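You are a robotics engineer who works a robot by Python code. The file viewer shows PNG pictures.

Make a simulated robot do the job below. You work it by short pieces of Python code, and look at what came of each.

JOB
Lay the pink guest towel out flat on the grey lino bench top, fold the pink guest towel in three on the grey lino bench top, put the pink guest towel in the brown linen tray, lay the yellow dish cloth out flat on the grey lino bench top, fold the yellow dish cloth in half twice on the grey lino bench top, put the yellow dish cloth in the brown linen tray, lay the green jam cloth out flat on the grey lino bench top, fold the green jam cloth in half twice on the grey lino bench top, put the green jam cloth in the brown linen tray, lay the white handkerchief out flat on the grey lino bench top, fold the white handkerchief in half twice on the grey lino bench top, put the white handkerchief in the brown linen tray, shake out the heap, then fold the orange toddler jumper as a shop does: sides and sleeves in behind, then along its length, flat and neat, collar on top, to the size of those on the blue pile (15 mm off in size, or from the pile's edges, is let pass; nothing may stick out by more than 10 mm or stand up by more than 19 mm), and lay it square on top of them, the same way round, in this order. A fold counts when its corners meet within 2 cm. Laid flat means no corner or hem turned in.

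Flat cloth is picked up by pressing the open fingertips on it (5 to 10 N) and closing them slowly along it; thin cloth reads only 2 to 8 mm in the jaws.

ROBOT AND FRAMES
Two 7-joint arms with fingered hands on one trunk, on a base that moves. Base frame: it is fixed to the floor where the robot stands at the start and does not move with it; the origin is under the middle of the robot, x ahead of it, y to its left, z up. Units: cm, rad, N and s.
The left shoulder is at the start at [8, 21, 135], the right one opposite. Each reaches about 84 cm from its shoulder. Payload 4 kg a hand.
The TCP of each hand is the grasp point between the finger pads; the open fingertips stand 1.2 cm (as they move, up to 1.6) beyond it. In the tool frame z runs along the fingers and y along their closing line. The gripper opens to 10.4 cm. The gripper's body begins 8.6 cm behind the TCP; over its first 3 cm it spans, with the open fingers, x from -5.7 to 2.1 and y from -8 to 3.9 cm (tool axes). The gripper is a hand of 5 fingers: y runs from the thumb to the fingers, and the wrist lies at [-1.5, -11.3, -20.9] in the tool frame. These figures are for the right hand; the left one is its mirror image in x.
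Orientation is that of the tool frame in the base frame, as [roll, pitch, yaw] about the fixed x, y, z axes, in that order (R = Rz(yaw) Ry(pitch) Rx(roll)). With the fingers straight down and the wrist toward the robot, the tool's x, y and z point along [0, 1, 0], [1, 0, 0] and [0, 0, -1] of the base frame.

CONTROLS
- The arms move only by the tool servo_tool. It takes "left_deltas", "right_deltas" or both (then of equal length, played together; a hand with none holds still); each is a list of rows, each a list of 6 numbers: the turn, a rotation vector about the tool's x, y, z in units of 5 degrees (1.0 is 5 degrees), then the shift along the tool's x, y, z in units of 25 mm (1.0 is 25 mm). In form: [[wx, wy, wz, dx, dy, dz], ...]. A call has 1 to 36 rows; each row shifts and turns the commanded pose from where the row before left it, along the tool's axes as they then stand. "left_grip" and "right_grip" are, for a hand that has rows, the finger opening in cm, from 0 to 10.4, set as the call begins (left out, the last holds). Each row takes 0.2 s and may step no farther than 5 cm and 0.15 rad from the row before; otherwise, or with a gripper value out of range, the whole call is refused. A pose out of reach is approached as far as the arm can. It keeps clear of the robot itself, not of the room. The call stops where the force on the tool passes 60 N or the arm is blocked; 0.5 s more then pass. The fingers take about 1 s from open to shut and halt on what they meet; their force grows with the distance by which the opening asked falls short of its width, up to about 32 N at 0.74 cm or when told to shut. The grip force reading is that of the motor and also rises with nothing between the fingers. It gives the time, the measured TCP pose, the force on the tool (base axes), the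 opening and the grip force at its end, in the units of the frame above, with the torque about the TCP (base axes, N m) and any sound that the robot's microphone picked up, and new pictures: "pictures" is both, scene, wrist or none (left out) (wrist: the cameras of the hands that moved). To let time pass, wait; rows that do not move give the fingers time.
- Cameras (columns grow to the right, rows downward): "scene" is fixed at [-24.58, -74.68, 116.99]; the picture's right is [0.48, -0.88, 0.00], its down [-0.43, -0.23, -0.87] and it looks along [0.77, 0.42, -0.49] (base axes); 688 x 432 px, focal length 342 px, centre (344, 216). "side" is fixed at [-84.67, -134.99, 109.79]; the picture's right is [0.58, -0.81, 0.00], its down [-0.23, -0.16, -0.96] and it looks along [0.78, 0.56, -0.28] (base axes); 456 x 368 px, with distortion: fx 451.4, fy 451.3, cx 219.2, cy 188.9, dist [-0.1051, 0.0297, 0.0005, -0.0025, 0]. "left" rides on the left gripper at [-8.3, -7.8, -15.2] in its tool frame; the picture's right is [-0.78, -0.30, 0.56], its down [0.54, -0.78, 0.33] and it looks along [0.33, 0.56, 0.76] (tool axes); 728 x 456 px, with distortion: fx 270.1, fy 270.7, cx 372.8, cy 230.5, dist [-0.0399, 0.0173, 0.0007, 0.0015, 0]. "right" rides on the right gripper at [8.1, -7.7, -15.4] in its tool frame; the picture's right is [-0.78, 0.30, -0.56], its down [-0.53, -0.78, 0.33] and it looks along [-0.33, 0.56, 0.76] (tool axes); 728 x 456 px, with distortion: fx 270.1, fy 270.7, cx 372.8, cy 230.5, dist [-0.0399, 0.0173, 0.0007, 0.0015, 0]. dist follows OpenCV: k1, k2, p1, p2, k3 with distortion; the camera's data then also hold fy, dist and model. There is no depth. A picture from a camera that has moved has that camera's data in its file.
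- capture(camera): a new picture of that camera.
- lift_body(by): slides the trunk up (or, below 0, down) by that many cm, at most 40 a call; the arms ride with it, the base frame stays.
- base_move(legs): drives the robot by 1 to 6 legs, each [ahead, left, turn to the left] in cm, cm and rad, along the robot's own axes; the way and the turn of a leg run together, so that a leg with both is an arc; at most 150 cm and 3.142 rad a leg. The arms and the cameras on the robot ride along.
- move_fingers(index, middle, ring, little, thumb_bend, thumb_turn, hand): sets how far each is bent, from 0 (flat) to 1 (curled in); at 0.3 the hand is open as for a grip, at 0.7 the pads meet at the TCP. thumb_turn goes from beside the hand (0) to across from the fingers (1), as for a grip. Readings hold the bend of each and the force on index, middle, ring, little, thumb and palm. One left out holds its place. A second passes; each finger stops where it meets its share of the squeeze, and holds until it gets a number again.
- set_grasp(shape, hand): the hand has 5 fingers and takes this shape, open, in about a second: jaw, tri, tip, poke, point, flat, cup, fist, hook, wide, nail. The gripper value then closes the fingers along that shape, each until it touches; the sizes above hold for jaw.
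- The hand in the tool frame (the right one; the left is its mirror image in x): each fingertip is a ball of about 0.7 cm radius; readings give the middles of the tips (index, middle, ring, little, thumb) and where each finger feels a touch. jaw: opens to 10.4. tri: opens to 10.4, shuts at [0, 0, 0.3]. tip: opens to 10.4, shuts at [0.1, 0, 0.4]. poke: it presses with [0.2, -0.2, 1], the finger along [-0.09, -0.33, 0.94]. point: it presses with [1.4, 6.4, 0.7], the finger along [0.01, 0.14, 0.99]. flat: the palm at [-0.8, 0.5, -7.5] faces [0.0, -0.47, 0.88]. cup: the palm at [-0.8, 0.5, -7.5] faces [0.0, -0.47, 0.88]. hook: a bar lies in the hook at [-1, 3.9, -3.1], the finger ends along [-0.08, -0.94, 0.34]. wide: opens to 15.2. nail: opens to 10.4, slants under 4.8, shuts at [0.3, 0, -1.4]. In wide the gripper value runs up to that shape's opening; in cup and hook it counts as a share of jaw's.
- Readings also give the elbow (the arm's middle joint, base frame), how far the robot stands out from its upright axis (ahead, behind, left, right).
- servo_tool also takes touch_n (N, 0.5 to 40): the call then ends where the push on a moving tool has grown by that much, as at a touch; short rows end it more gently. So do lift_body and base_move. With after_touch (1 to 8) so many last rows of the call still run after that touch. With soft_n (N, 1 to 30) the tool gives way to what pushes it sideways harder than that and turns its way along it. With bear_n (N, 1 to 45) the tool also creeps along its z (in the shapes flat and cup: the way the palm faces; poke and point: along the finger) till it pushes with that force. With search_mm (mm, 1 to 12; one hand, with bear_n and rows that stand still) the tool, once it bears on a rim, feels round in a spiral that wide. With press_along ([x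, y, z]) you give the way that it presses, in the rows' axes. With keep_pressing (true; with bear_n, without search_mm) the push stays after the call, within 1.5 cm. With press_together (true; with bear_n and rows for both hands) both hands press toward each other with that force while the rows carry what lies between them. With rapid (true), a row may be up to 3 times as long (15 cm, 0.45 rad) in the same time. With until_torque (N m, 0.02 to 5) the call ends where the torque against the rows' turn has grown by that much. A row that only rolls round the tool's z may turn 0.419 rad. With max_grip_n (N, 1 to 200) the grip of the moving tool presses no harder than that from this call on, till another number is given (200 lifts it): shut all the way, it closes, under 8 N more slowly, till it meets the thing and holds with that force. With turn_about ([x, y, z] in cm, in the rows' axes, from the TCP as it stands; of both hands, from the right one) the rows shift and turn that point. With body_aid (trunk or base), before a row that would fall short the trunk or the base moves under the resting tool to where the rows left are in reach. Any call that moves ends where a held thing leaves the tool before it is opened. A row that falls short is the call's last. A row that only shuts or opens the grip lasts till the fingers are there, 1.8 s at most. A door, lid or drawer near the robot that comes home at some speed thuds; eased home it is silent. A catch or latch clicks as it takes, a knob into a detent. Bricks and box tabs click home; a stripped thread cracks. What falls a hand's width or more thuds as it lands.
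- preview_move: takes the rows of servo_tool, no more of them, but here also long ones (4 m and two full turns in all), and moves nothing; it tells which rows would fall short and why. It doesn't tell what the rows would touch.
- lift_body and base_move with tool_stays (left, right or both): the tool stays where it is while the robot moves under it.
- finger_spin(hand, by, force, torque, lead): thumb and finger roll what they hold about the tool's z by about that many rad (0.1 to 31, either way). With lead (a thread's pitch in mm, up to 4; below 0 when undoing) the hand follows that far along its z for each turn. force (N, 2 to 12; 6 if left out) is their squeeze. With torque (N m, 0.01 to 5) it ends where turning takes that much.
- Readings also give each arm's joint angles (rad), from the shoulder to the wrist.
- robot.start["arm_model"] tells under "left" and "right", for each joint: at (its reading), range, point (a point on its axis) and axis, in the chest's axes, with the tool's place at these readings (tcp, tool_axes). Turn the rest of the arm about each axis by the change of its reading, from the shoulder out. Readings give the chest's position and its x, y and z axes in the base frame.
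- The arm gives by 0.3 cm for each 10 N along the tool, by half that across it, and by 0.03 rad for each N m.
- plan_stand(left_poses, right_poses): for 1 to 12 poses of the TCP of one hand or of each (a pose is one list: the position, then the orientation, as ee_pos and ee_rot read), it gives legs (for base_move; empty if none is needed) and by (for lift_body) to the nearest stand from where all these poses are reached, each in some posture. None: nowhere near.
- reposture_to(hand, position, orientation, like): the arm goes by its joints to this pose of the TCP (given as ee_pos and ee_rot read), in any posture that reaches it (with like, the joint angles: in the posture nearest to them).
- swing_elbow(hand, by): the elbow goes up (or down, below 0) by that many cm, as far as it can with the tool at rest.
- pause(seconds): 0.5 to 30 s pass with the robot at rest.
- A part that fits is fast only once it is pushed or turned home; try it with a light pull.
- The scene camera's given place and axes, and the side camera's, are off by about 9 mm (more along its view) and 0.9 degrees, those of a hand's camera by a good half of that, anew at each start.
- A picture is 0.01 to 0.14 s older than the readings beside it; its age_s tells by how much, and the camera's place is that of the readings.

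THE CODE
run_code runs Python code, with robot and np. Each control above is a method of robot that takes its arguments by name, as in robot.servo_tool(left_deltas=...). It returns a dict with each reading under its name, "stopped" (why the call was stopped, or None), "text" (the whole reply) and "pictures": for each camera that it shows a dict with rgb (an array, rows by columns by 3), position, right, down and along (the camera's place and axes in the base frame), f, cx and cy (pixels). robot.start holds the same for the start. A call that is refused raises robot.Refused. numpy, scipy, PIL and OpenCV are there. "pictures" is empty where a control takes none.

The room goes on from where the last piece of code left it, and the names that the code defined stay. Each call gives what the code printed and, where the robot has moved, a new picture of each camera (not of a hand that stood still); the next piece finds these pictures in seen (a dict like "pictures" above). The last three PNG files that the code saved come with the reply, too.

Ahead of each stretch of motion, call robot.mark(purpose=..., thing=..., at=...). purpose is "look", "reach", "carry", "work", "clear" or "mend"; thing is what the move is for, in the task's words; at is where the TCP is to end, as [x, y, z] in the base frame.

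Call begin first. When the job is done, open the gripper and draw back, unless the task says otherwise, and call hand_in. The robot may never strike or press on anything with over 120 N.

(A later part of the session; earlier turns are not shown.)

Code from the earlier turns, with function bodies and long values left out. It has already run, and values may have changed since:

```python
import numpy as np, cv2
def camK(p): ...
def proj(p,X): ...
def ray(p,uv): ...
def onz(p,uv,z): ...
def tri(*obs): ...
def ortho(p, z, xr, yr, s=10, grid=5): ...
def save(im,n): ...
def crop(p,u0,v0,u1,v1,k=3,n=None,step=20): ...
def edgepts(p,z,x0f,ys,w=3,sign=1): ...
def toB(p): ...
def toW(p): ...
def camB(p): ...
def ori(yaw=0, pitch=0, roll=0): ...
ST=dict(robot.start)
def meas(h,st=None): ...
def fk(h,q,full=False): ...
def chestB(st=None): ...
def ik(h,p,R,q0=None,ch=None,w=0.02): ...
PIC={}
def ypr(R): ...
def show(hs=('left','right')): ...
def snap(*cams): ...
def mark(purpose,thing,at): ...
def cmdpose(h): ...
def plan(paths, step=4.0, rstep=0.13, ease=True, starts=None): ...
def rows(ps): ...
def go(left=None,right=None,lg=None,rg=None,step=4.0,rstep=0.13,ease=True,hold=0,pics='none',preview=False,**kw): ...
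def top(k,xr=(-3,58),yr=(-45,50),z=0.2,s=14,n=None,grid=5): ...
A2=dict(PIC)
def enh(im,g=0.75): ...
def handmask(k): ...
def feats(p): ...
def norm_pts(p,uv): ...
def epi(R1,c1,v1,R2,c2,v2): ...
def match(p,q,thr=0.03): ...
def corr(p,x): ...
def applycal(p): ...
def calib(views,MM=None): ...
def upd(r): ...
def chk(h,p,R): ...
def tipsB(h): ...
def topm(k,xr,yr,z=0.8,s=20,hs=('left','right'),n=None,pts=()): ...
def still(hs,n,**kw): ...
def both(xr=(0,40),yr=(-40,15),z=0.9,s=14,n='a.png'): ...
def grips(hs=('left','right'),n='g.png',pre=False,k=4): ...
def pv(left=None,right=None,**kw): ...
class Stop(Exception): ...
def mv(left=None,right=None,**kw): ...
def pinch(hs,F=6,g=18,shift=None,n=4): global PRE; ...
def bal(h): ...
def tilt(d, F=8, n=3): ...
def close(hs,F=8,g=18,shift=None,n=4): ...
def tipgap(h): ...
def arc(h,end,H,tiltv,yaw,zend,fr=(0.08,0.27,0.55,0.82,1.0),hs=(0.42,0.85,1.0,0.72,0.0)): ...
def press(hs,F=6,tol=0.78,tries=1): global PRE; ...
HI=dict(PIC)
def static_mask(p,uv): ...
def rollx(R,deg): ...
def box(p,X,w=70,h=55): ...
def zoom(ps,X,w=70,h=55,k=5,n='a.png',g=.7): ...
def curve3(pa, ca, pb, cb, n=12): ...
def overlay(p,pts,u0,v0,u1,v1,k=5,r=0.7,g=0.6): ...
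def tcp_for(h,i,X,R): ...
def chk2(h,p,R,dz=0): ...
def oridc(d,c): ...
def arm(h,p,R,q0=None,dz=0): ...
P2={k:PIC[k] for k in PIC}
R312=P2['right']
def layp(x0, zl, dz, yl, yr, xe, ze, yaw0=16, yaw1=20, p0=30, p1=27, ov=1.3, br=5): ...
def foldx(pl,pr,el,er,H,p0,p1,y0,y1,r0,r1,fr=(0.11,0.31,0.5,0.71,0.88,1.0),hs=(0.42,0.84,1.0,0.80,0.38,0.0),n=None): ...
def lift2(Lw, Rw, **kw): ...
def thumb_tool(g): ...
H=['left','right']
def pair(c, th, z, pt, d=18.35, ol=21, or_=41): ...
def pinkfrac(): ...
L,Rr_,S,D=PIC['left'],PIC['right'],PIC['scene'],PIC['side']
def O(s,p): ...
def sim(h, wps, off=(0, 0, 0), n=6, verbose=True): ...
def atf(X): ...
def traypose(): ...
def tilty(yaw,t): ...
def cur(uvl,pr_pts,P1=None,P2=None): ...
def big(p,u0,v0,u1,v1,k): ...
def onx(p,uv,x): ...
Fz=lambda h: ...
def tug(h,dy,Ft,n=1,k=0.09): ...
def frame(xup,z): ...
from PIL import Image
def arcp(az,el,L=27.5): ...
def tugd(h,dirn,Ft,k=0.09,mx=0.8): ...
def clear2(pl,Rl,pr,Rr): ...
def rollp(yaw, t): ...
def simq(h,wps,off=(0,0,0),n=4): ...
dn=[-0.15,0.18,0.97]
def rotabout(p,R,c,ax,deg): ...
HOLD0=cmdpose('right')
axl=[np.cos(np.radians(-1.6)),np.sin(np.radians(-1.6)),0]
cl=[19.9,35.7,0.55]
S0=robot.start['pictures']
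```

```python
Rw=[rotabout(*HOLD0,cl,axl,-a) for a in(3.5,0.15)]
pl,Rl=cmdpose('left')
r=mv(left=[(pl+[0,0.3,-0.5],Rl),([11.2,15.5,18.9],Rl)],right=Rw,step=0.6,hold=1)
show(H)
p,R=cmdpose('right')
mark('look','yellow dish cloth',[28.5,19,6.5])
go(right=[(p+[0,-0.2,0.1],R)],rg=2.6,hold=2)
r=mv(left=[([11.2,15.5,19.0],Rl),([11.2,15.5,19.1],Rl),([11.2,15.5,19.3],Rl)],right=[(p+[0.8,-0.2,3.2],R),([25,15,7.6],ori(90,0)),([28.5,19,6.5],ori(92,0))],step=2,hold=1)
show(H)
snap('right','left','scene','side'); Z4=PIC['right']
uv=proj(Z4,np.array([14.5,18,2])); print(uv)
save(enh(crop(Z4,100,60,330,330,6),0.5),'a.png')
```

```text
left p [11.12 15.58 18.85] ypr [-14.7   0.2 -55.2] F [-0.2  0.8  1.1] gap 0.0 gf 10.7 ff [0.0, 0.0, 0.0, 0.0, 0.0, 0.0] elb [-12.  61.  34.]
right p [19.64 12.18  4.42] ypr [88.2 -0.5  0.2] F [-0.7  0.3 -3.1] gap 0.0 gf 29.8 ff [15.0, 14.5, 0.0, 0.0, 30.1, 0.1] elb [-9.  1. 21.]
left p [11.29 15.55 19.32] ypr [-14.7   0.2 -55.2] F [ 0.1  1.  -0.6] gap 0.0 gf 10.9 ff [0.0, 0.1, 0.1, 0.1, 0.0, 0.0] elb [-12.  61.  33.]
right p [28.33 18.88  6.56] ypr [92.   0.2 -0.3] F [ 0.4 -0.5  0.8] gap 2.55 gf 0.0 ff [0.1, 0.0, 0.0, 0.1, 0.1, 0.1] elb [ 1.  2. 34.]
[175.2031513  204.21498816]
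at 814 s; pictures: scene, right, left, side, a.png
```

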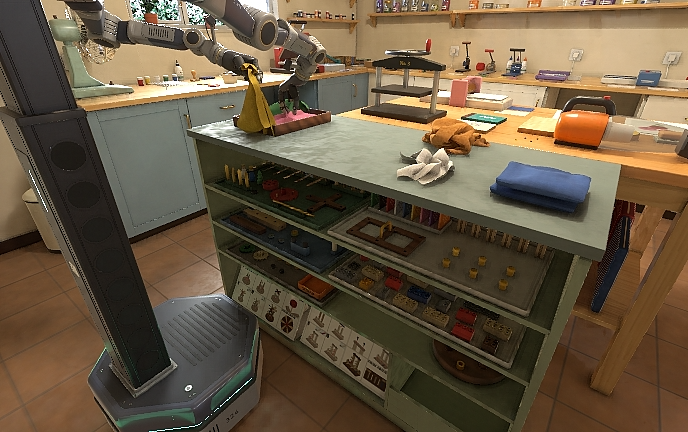

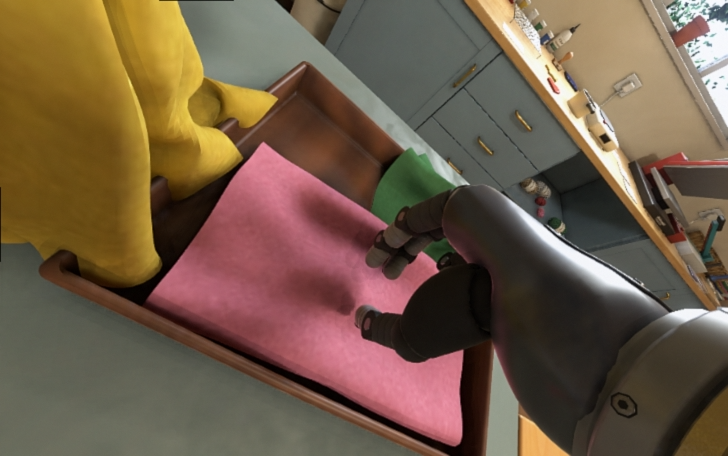

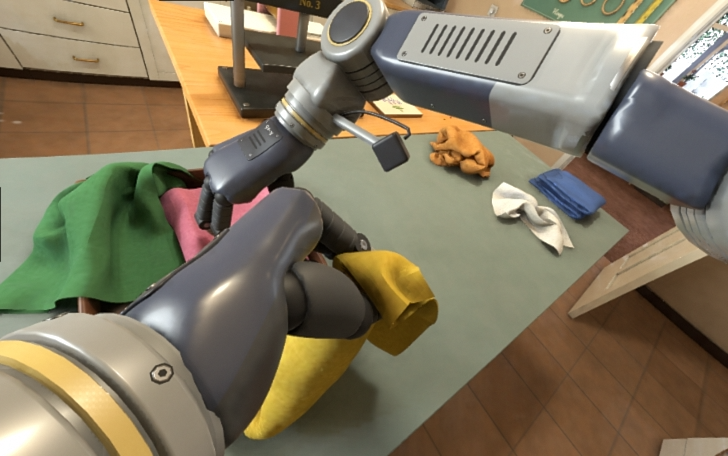

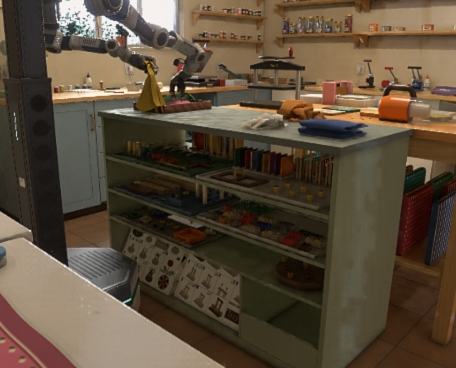

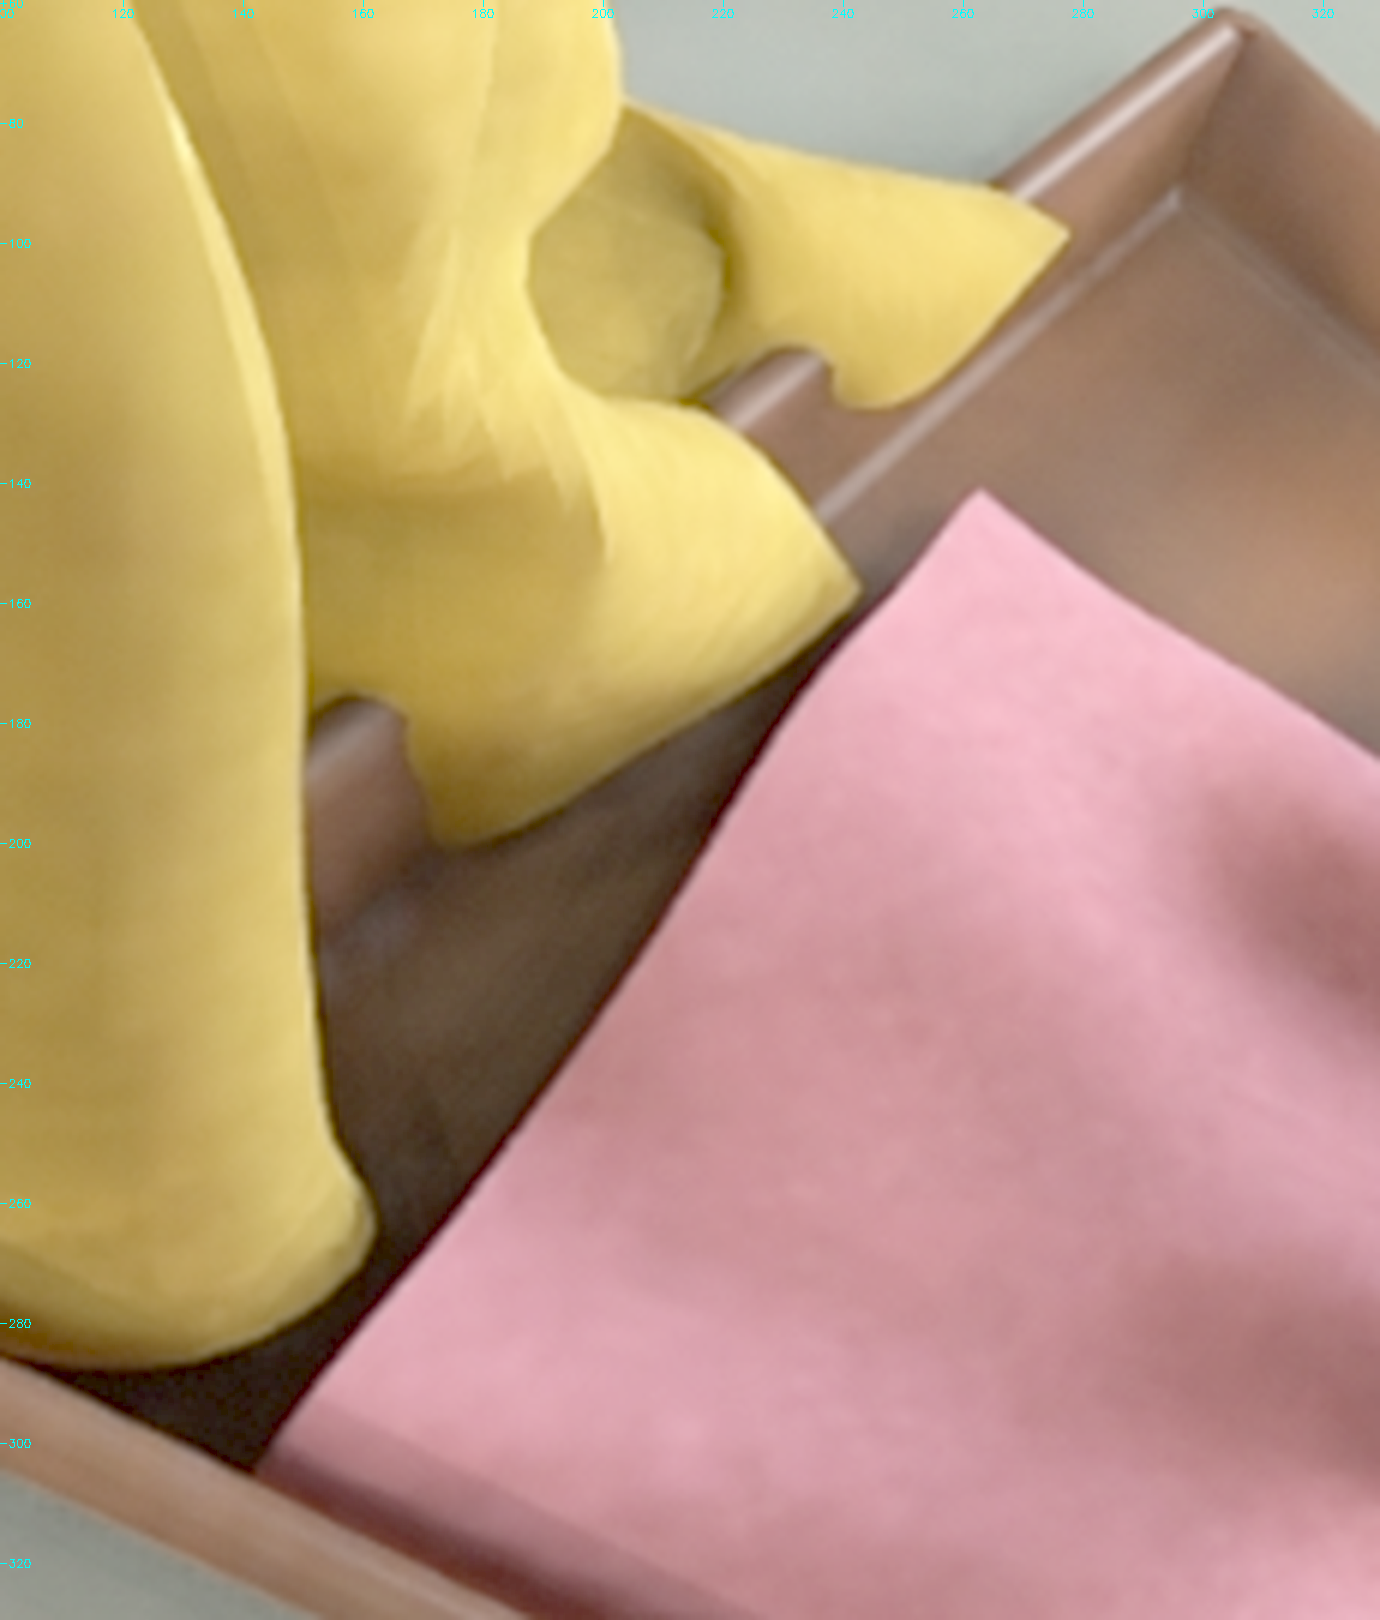

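```python
mark('mend','brown linen tray',[19.6,12,4.2])
pl,Rl=cmdpose('left')
r=mv(left=[(pl+[0,0,-0.2],Rl)]*3,right=[([23,13,7.8],ori(89,0)),([19.6,11.75,7],ori(88.4,0)),([19.6,11.7,4.2],ori(88.4,0))],step=2,hold=1)
r=upd(robot.servo_tool(right_deltas=[[0.]*6]*5,right_grip=0,max_grip_n=30))
still(['right'],5,bear_n=22,keep_pressing=True)
show(H); print(tipgap('right'))
mark('mend','yellow dish cloth',[11,16,23])
r=upd(robot.servo_tool(left_deltas=[[0.]*6]*2,left_grip=0,max_grip_n=14)); print(r['stopped'],tipgap('left'))
snap('right'); Z0=PIC['right']; Tm=0
for i in range(9):
    T=tugd('left',dn,20,k=0.07,mx=0.45)
    if T>17 or ST.get('stopped') or T<Tm-2.5: break
    Tm=max(Tm,T)
snap('right','scene','side'); Z1=PIC['right']
save(np.hstack([enh(crop(Z,255,200,365,300,8),0.55) for Z in(Z0,Z1)]),'a.png')
```

```text
left p [11.04 15.44 19.19] ypr [-14.8   0.2 -55. ] F [-0.   0.2 -0.7] gap 0.0 gf 10.9 ff [0.0, 0.1, 0.0, 0.1, 0.1, 0.0] elb [-12.  60.  33.]
right p [19.85 11.74  4.2 ] ypr [88.5  0.6 -0.2] F [-3.7  0.5 21.4] gap 0.01 gf 30.5 ff [15.9, 15.7, 0.1, 0.1, 34.6, 0.1] elb [-9.  1. 21.]
[1.42, 1.49]
None [1.15, 0.95]
822.1 [11.24 15.47 19.52] [ 1.4 -1.1 -5.2] hold [-4.  0. 21.] [1.15, 0.95] None
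822.9 [11.37 15.54 19.78] [ 2.6 -1.9 -9.7] hold [-5.  1. 22.] [1.15, 0.95] None
824.3 [11.27 15.56 19.96] [  2.6  -2.5 -12.2] hold [-6.  1. 24.] [1.13, 1.04] None
825.4 [11.07 15.74 20.26] [  3.5  -3.3 -16.4] hold [-5.  1. 23.] [1.12, 1.12] None
at 825 s; pictures: scene, right, left, side, a.png
```

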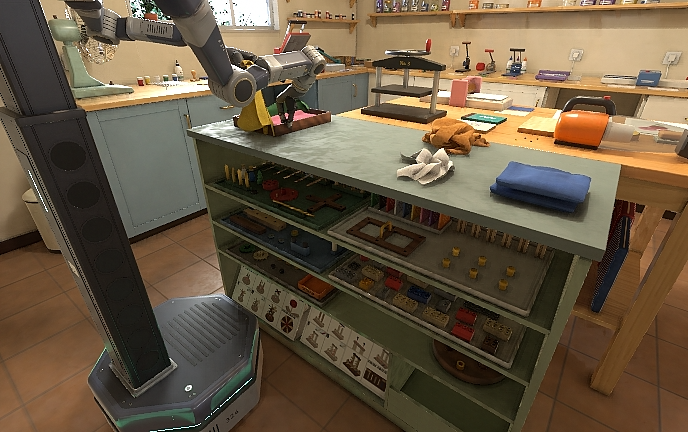

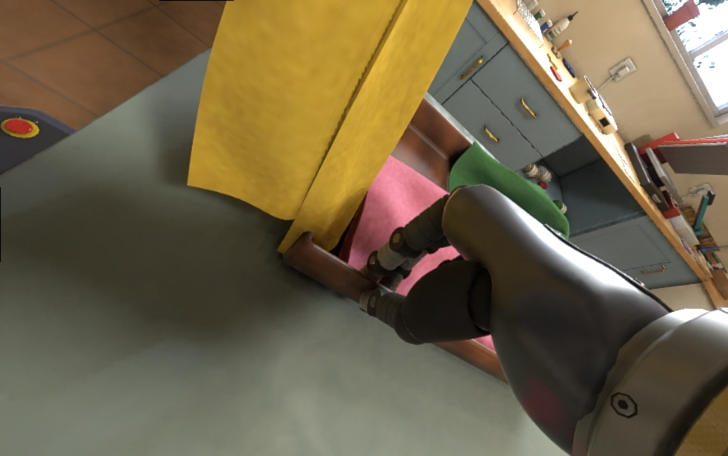

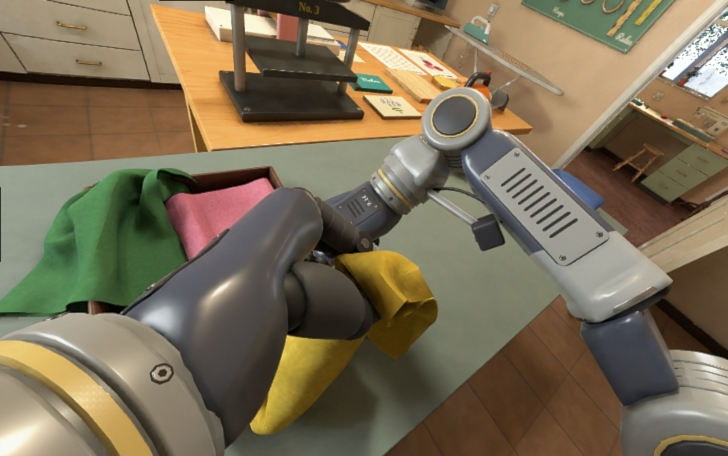

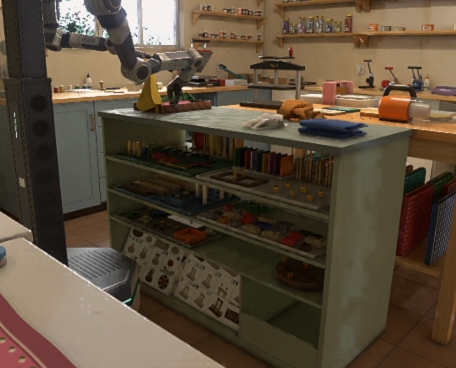

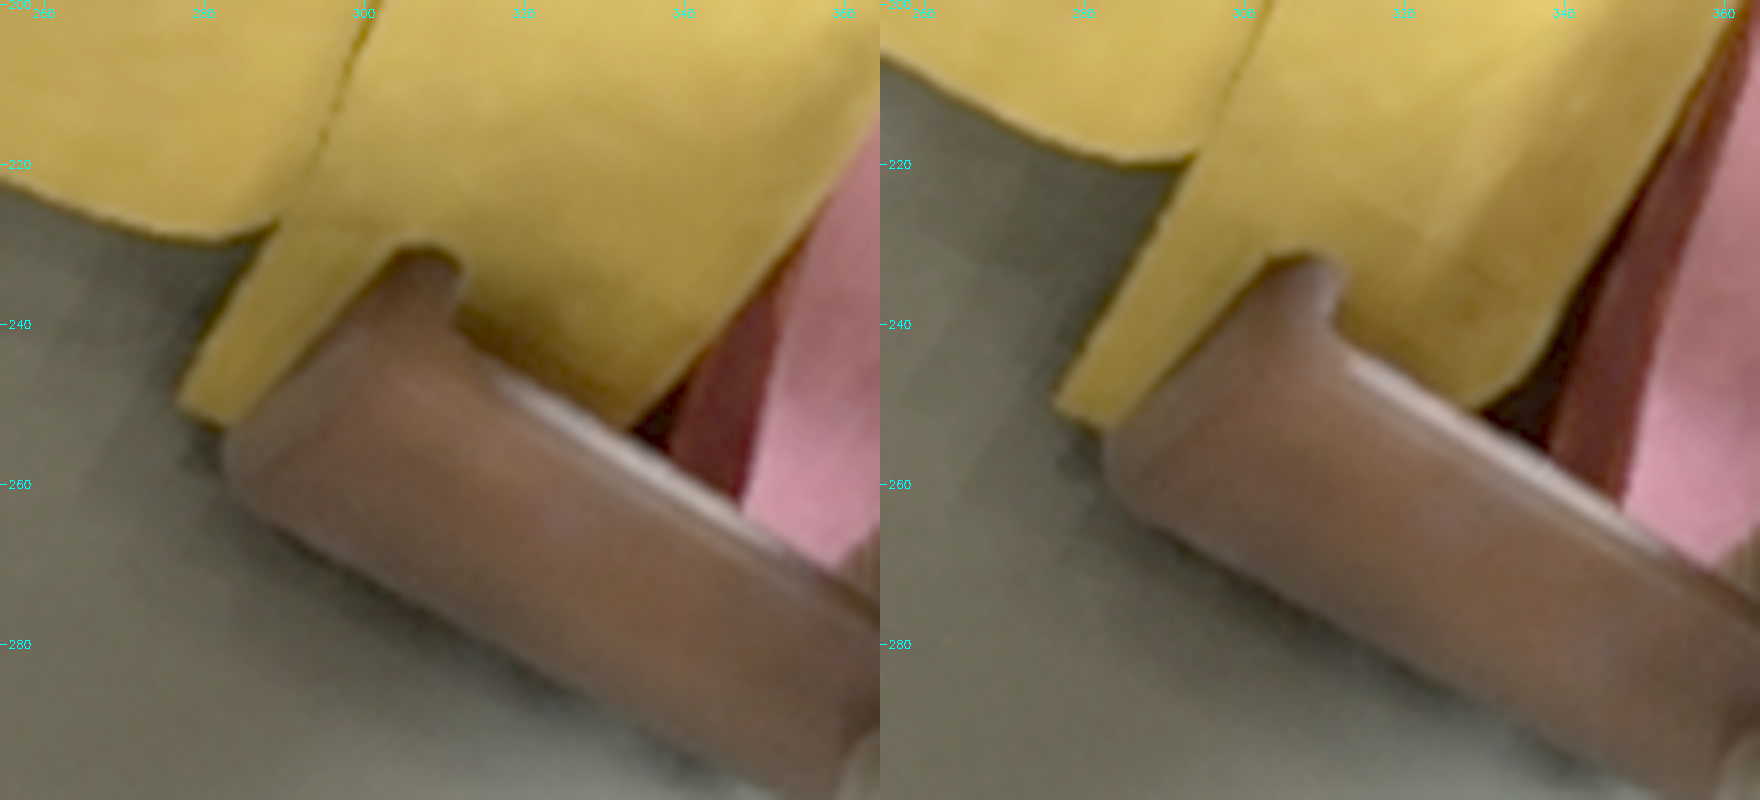

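```python
r=still(['right'],5,bear_n=36,keep_pressing=True); print(r['stopped'])
show(H); Tm=np.linalg.norm(Fz('left'))
for i in range(9):
    T=tugd('left',dn,33,k=0.06,mx=0.33)
    if T>30 or ST.get('stopped') or T<Tm-2.5: break
    Tm=max(Tm,T)
snap('right','scene','side'); Z2=PIC['right']
save(np.hstack([enh(crop(Z,255,200,365,300,8),0.55) for Z in(Z1,Z2)]),'a.png')
```

```text
None
left p [11.07 15.58 20.31] ypr [-14.8   0.3 -54.4] F [  3.6  -2.7 -16.5] gap 0.0 gf 14.0 ff [0.0, 0.1, 0.0, 0.0, 0.1, 0.0] elb [-11.  61.  35.]
right p [19.88 12.06  4.24] ypr [88.5  1.  -0.3] F [-7.3 -0.8 35.5] gap 0.01 gf 30.2 ff [16.5, 16.3, 0.0, 0.0, 37.9, 0.0] elb [-9.  1. 21.]
827.5 [10.98 15.73 20.49] [  4.9  -3.5 -20.5] hold [-9.  1. 36.] [1.06, 1.06] None
828.5 [11.   15.82 20.68] [  5.9  -4.5 -24.9] hold [-8.  1. 36.] [1.02, 1.03] None
829.5 [10.78 15.95 21.85] [ 0.7 -0.1 -0.7] hold [-5.  0. 34.] [1.02, 1.03] None
at 831 s; pictures: scene, left, side, a.png
```

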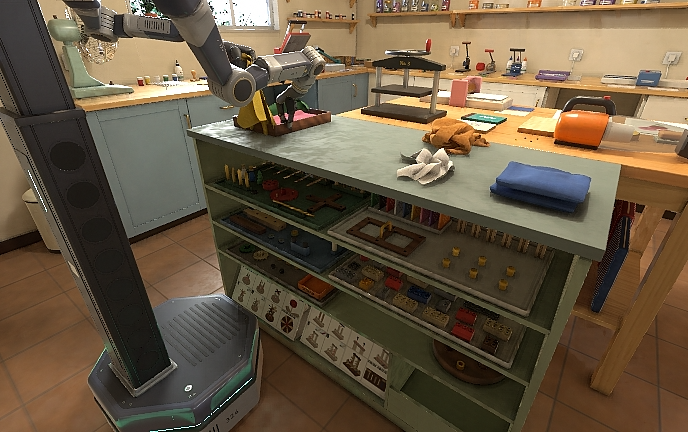

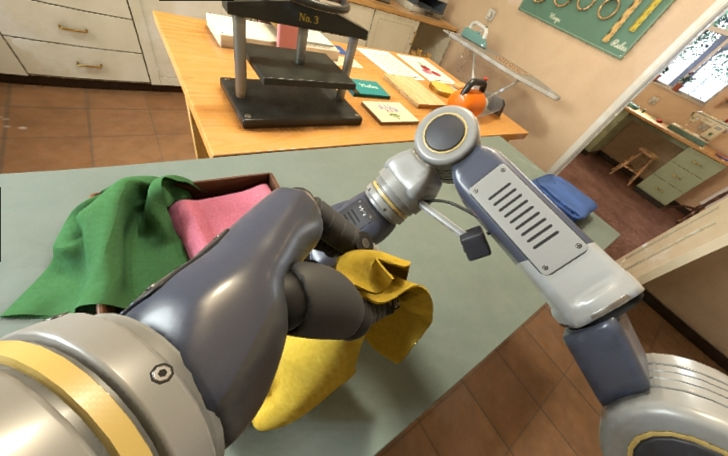

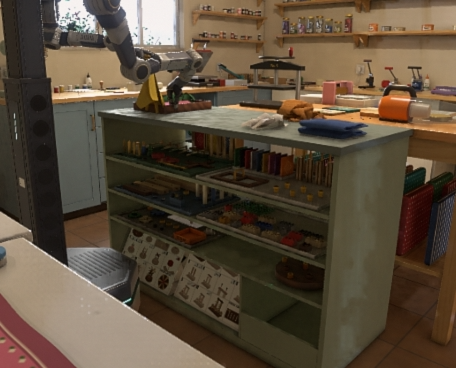

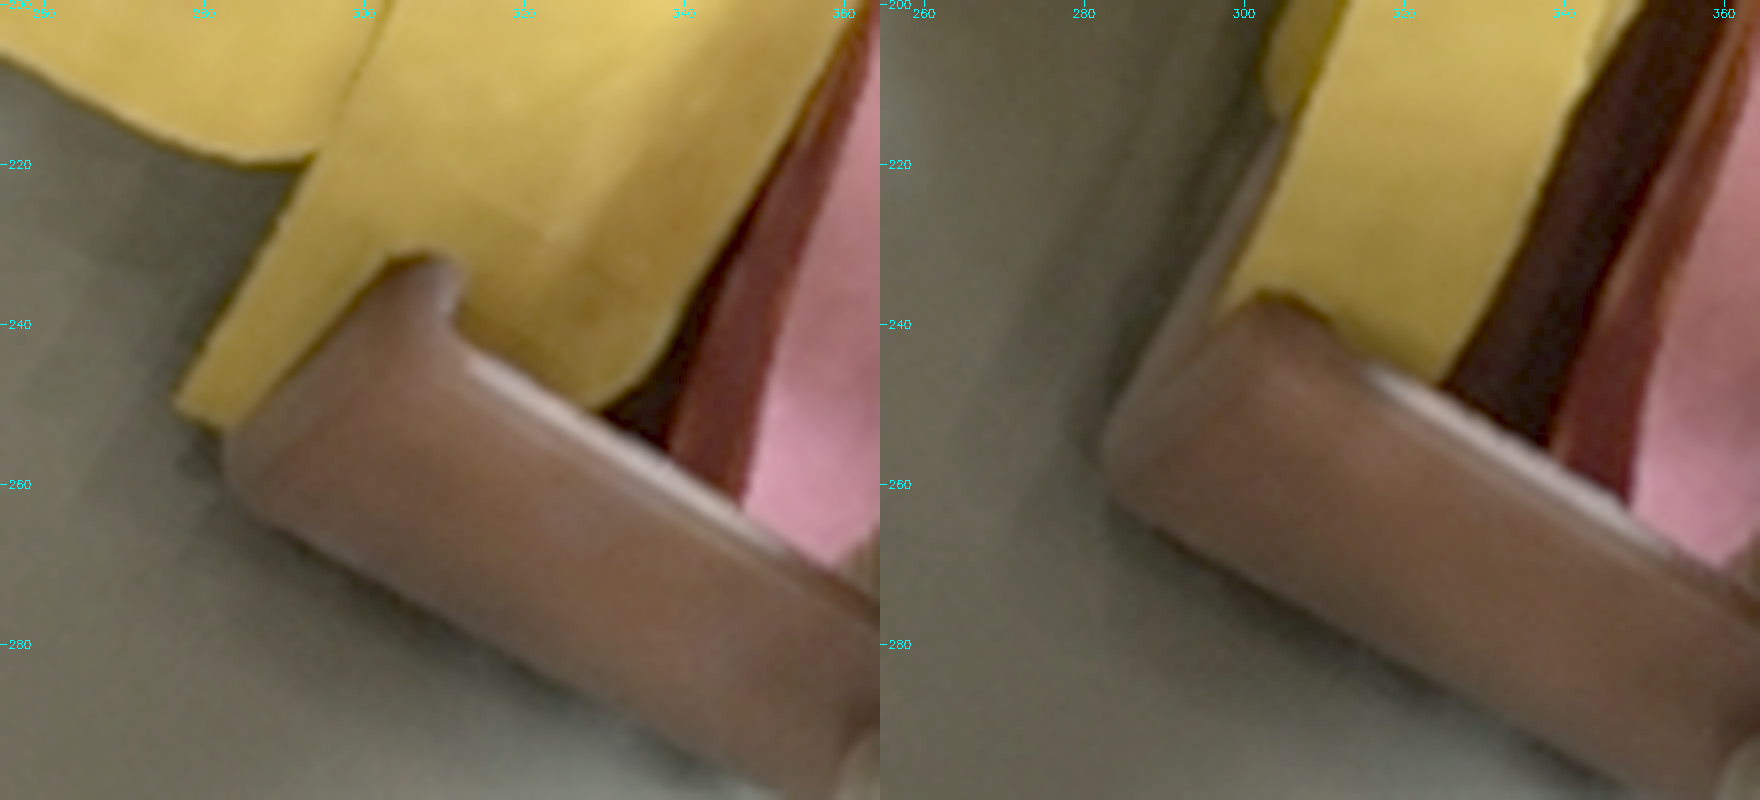

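```python
def pull_on(h,dirn,Fmax=36,nmax=16,free=0.7):
    Tp=np.linalg.norm(Fz(h)); pops=0
    for i in range(nmax):
        T=tugd(h,dirn,Fmax+5,k=0.06,mx=free if Tp<6 else 0.38)
        if ST.get('stopped') or T>Fmax: break
        if T<Tp-8: pops+=1; print('  gave way'); break
        Tp=T
    return T
pull_on('left',[0.0,0.28,0.96])
snap('right','scene','side'); Z3=PIC['right']
save(enh(crop(Z3,200,60,440,300,5),0.55),'a.png')
save(np.hstack([enh(crop(PIC['scene'],220,80,300,145,12),0.7),enh(crop(PIC['side'],120,70,185,122,15),0.7)]),'c.png')
```

```text
831.9 [10.83 16.2  22.33] [ 2.  -1.6 -6.8] hold [-6.  1. 34.] [1.02, 1.03] None
833.2 [10.72 16.13 23.  ] [ 1.6  0.3 -6.2] hold [-6. -1. 35.] [1.02, 1.03] None
834.9 [10.75 16.43 23.3 ] [ 1.5 -0.8 -6.7] hold [-3.  1. 34.] [1.02, 1.03] None
836.2 [10.8  16.4  23.49] [ 1.7 -0.5 -8.5] hold [-4.  1. 34.] [1.03, 1.04] None
837.6 [10.74 16.56 23.79] [  2.4  -1.6 -10.3] hold [-6.  1. 35.] [0.81, 1.04] None
838.8 [10.95 16.57 24.02] [  2.9  -1.9 -13.9] hold [-5.  0. 35.] [0.81, 1.09] None
840.1 [10.88 16.8  24.34] [  3.   -1.4 -16. ] hold [-5.  1. 35.] [0.85, 1.23] None
841.3 [10.78 16.85 24.48] [  2.9  -1.3 -16.7] hold [-5.  0. 34.] [0.91, 1.46] None
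842.6 [10.82 17.04 25.07] [  2.4  -1.5 -16.8] hold [-5.  1. 35.] [0.76, 1.51] None
843.8 [10.75 17.2  25.22] [  2.8  -0.4 -19.8] hold [-6. -1. 35.] [0.76, 1.49] None
845.0 [10.82 17.14 25.57] [  4.1  -1.3 -22.5] hold [-7. -0. 36.] [0.76, 1.49] None
846.4 [10.7  17.28 26.1 ] [  3.1  -1.  -19.9] hold [-6.  1. 35.] [0.35, 1.3] None
847.7 [10.72 17.62 26.75] [  1.1  -0.6 -12.4] hold [-4.  1. 34.] [0.35, 1.3] None
849.1 [10.84 17.65 27.  ] [  2.5  -0.6 -14.8] hold [-4. -1. 34.] [0.35, 1.3] None
850.3 [10.79 17.59 27.43] [  2.    0.8 -14.9] hold [-5. -1. 35.] [0.28, 1.3] None
851.7 [10.75 17.69 27.8 ] [  2.2   0.2 -16. ] hold [-6. -2. 36.] [0.28, 1.4] None
at 852 s; pictures: scene, right, left, side, a.png, c.png
```

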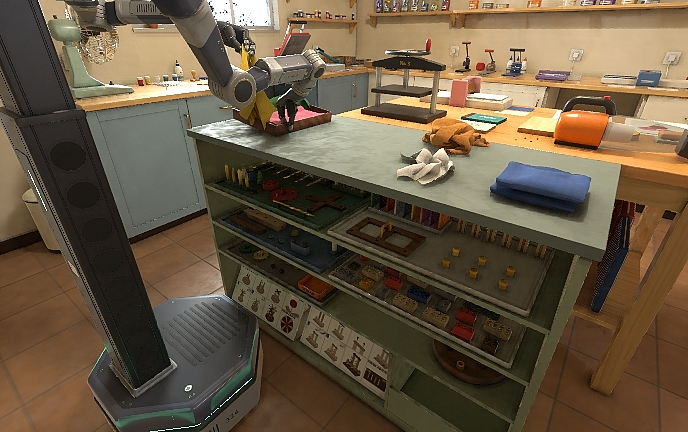

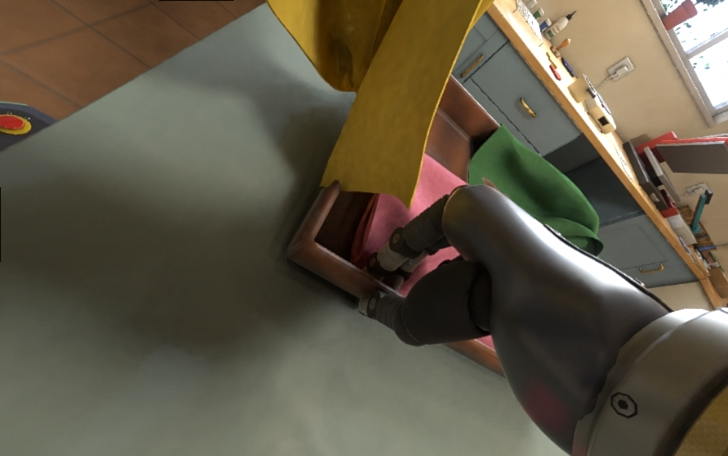

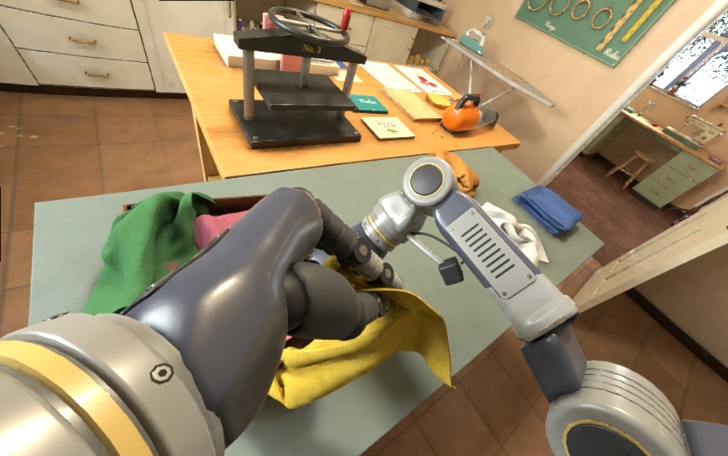

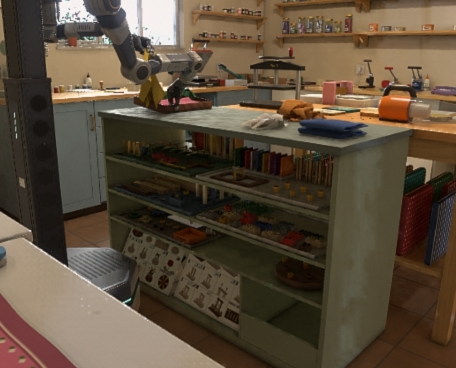

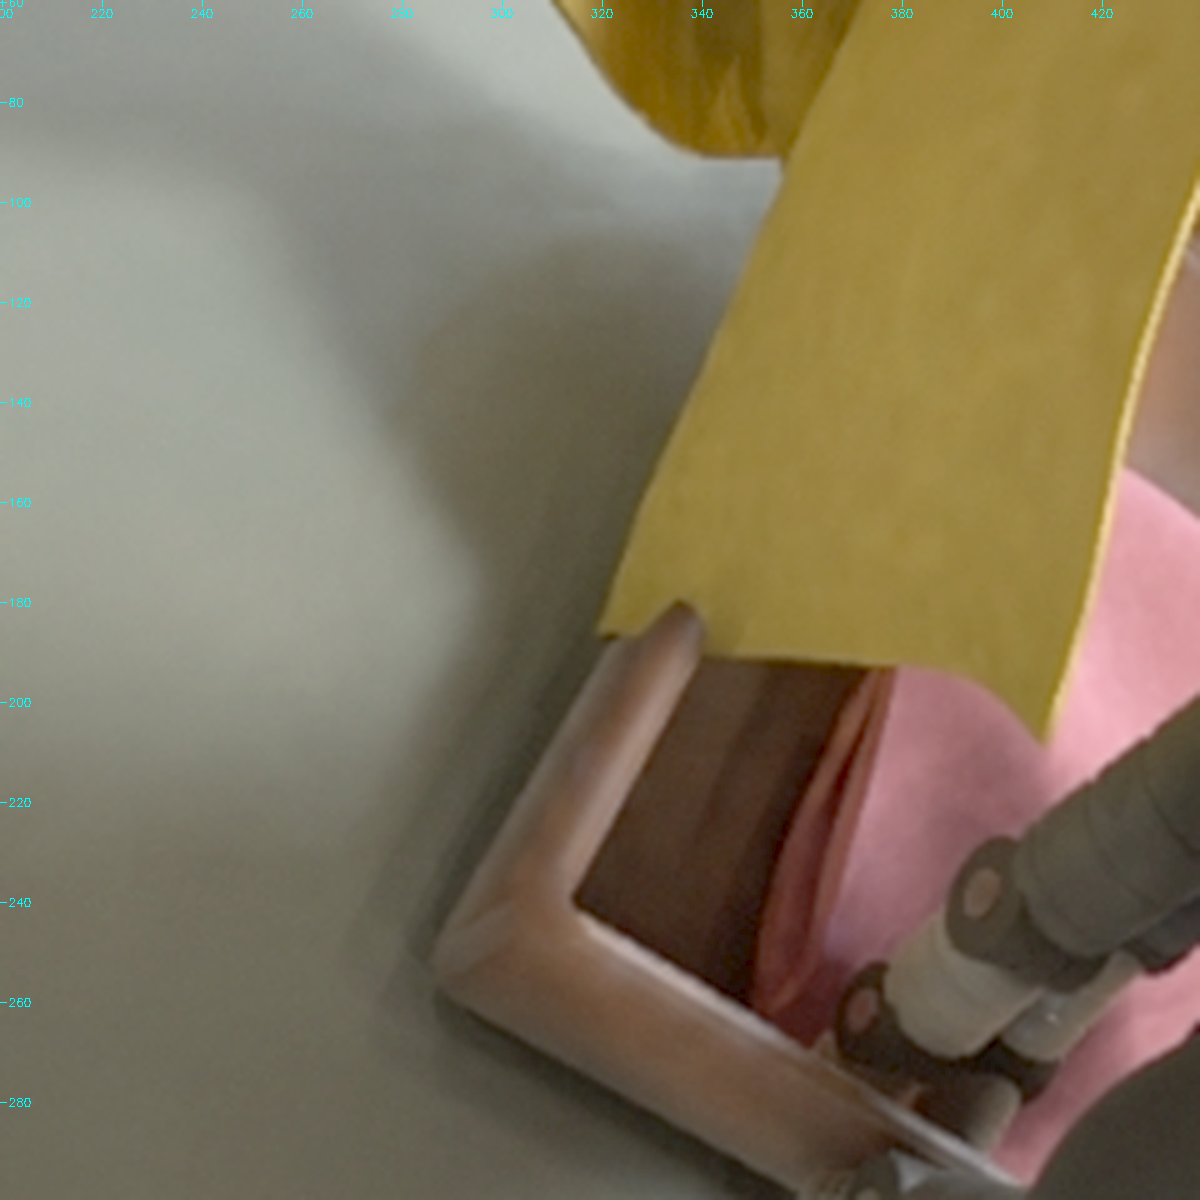

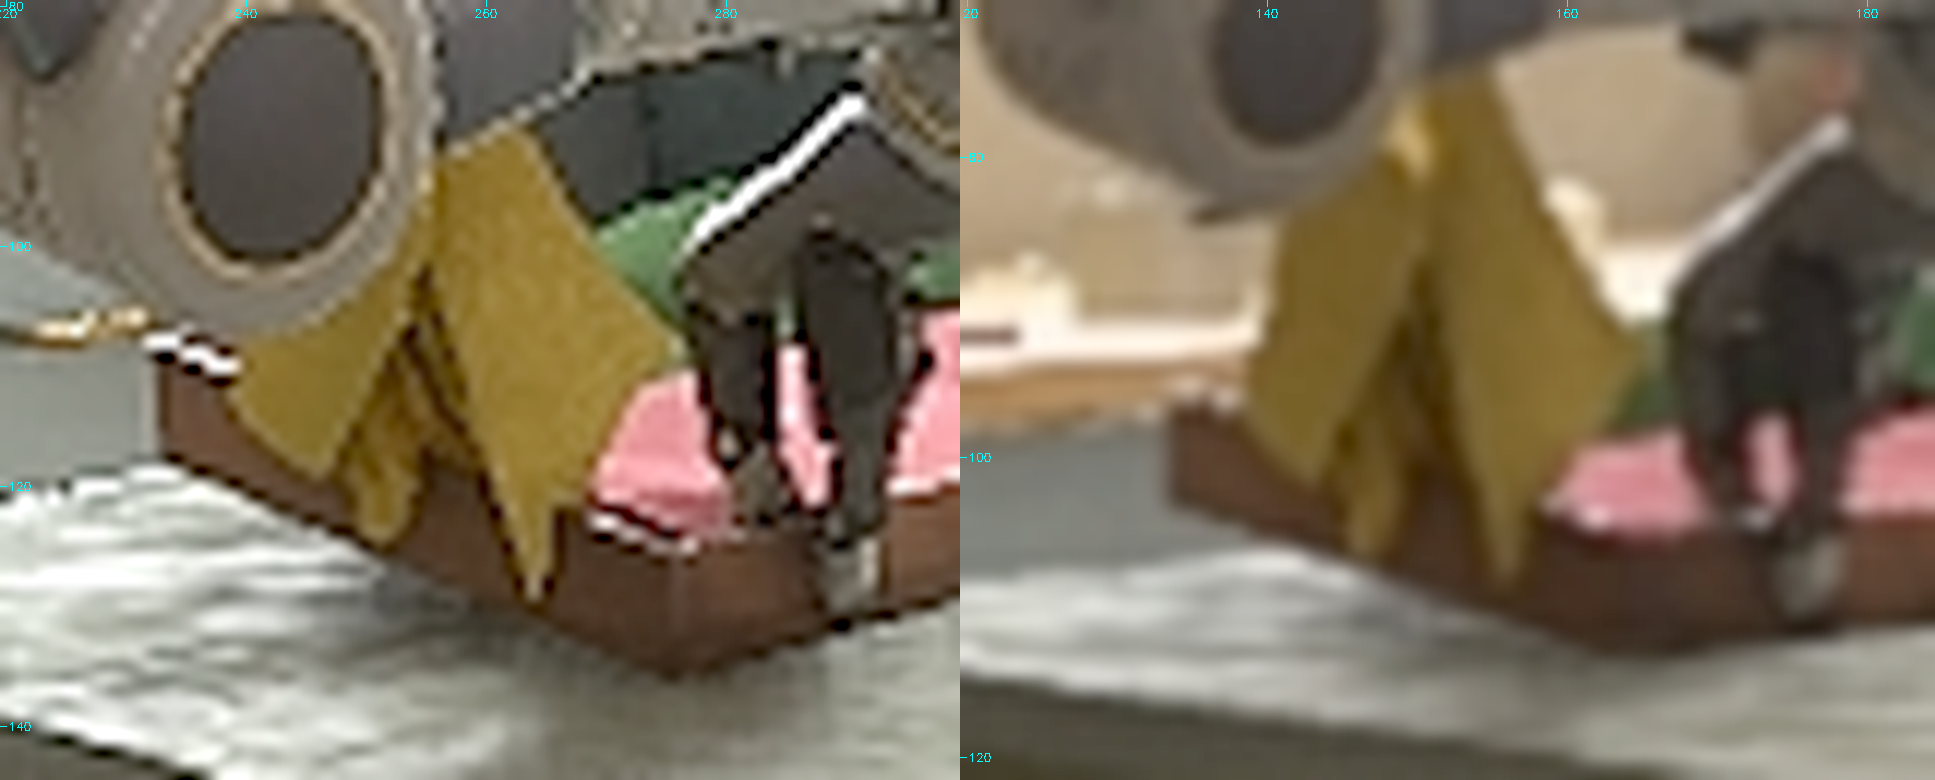

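```python
pl,Rl=cmdpose('left')
mark('mend','brown linen tray',pl+[0,0,-4.2])
r=go(left=[(pl+[0.1,-0.3,-4.2],Rl)],step=0.45,hold=1)
show(H); print(tipgap('left'),ST['left_fingertips'])
snap('left','right','scene','side'); Z3=PIC['right']
save(np.hstack([enh(crop(Z3,240,60,440,300,4),0.55),enh(crop(PIC['left'],280,200,480,440,4),0.6)]),'a.png')
save(np.hstack([enh(crop(PIC['scene'],220,80,340,145,8),0.7),enh(crop(PIC['side'],120,70,220,122,10),0.7)]),'c.png')
```

```text
left p [10.81 17.48 23.96] ypr [-14.9   0.2 -55.2] F [-0.2  0.7 -0.5] gap 0.0 gf 14.2 ff [0.1, 0.0, 0.0, 0.0, 0.0, 0.1] elb [-13.  62.  36.]
right p [19.89 12.1   3.12] ypr [88.5  0.8 -0.5] F [-2.9  2.  33.8] gap 0.01 gf 30.0 ff [21.3, 17.6, 0.1, 0.0, 36.2, 0.0] elb [-9.  1. 21.]
[0.19, 1.31] [[-0.75, -0.52, 0.2], [0.55, 0.6, 0.7], [2.44, -0.41, -6.66], [3.75, -0.55, -7.08], [0.69, -0.71, 0.23]]
at 856 s; pictures: scene, left, side, a.png, c.png
```

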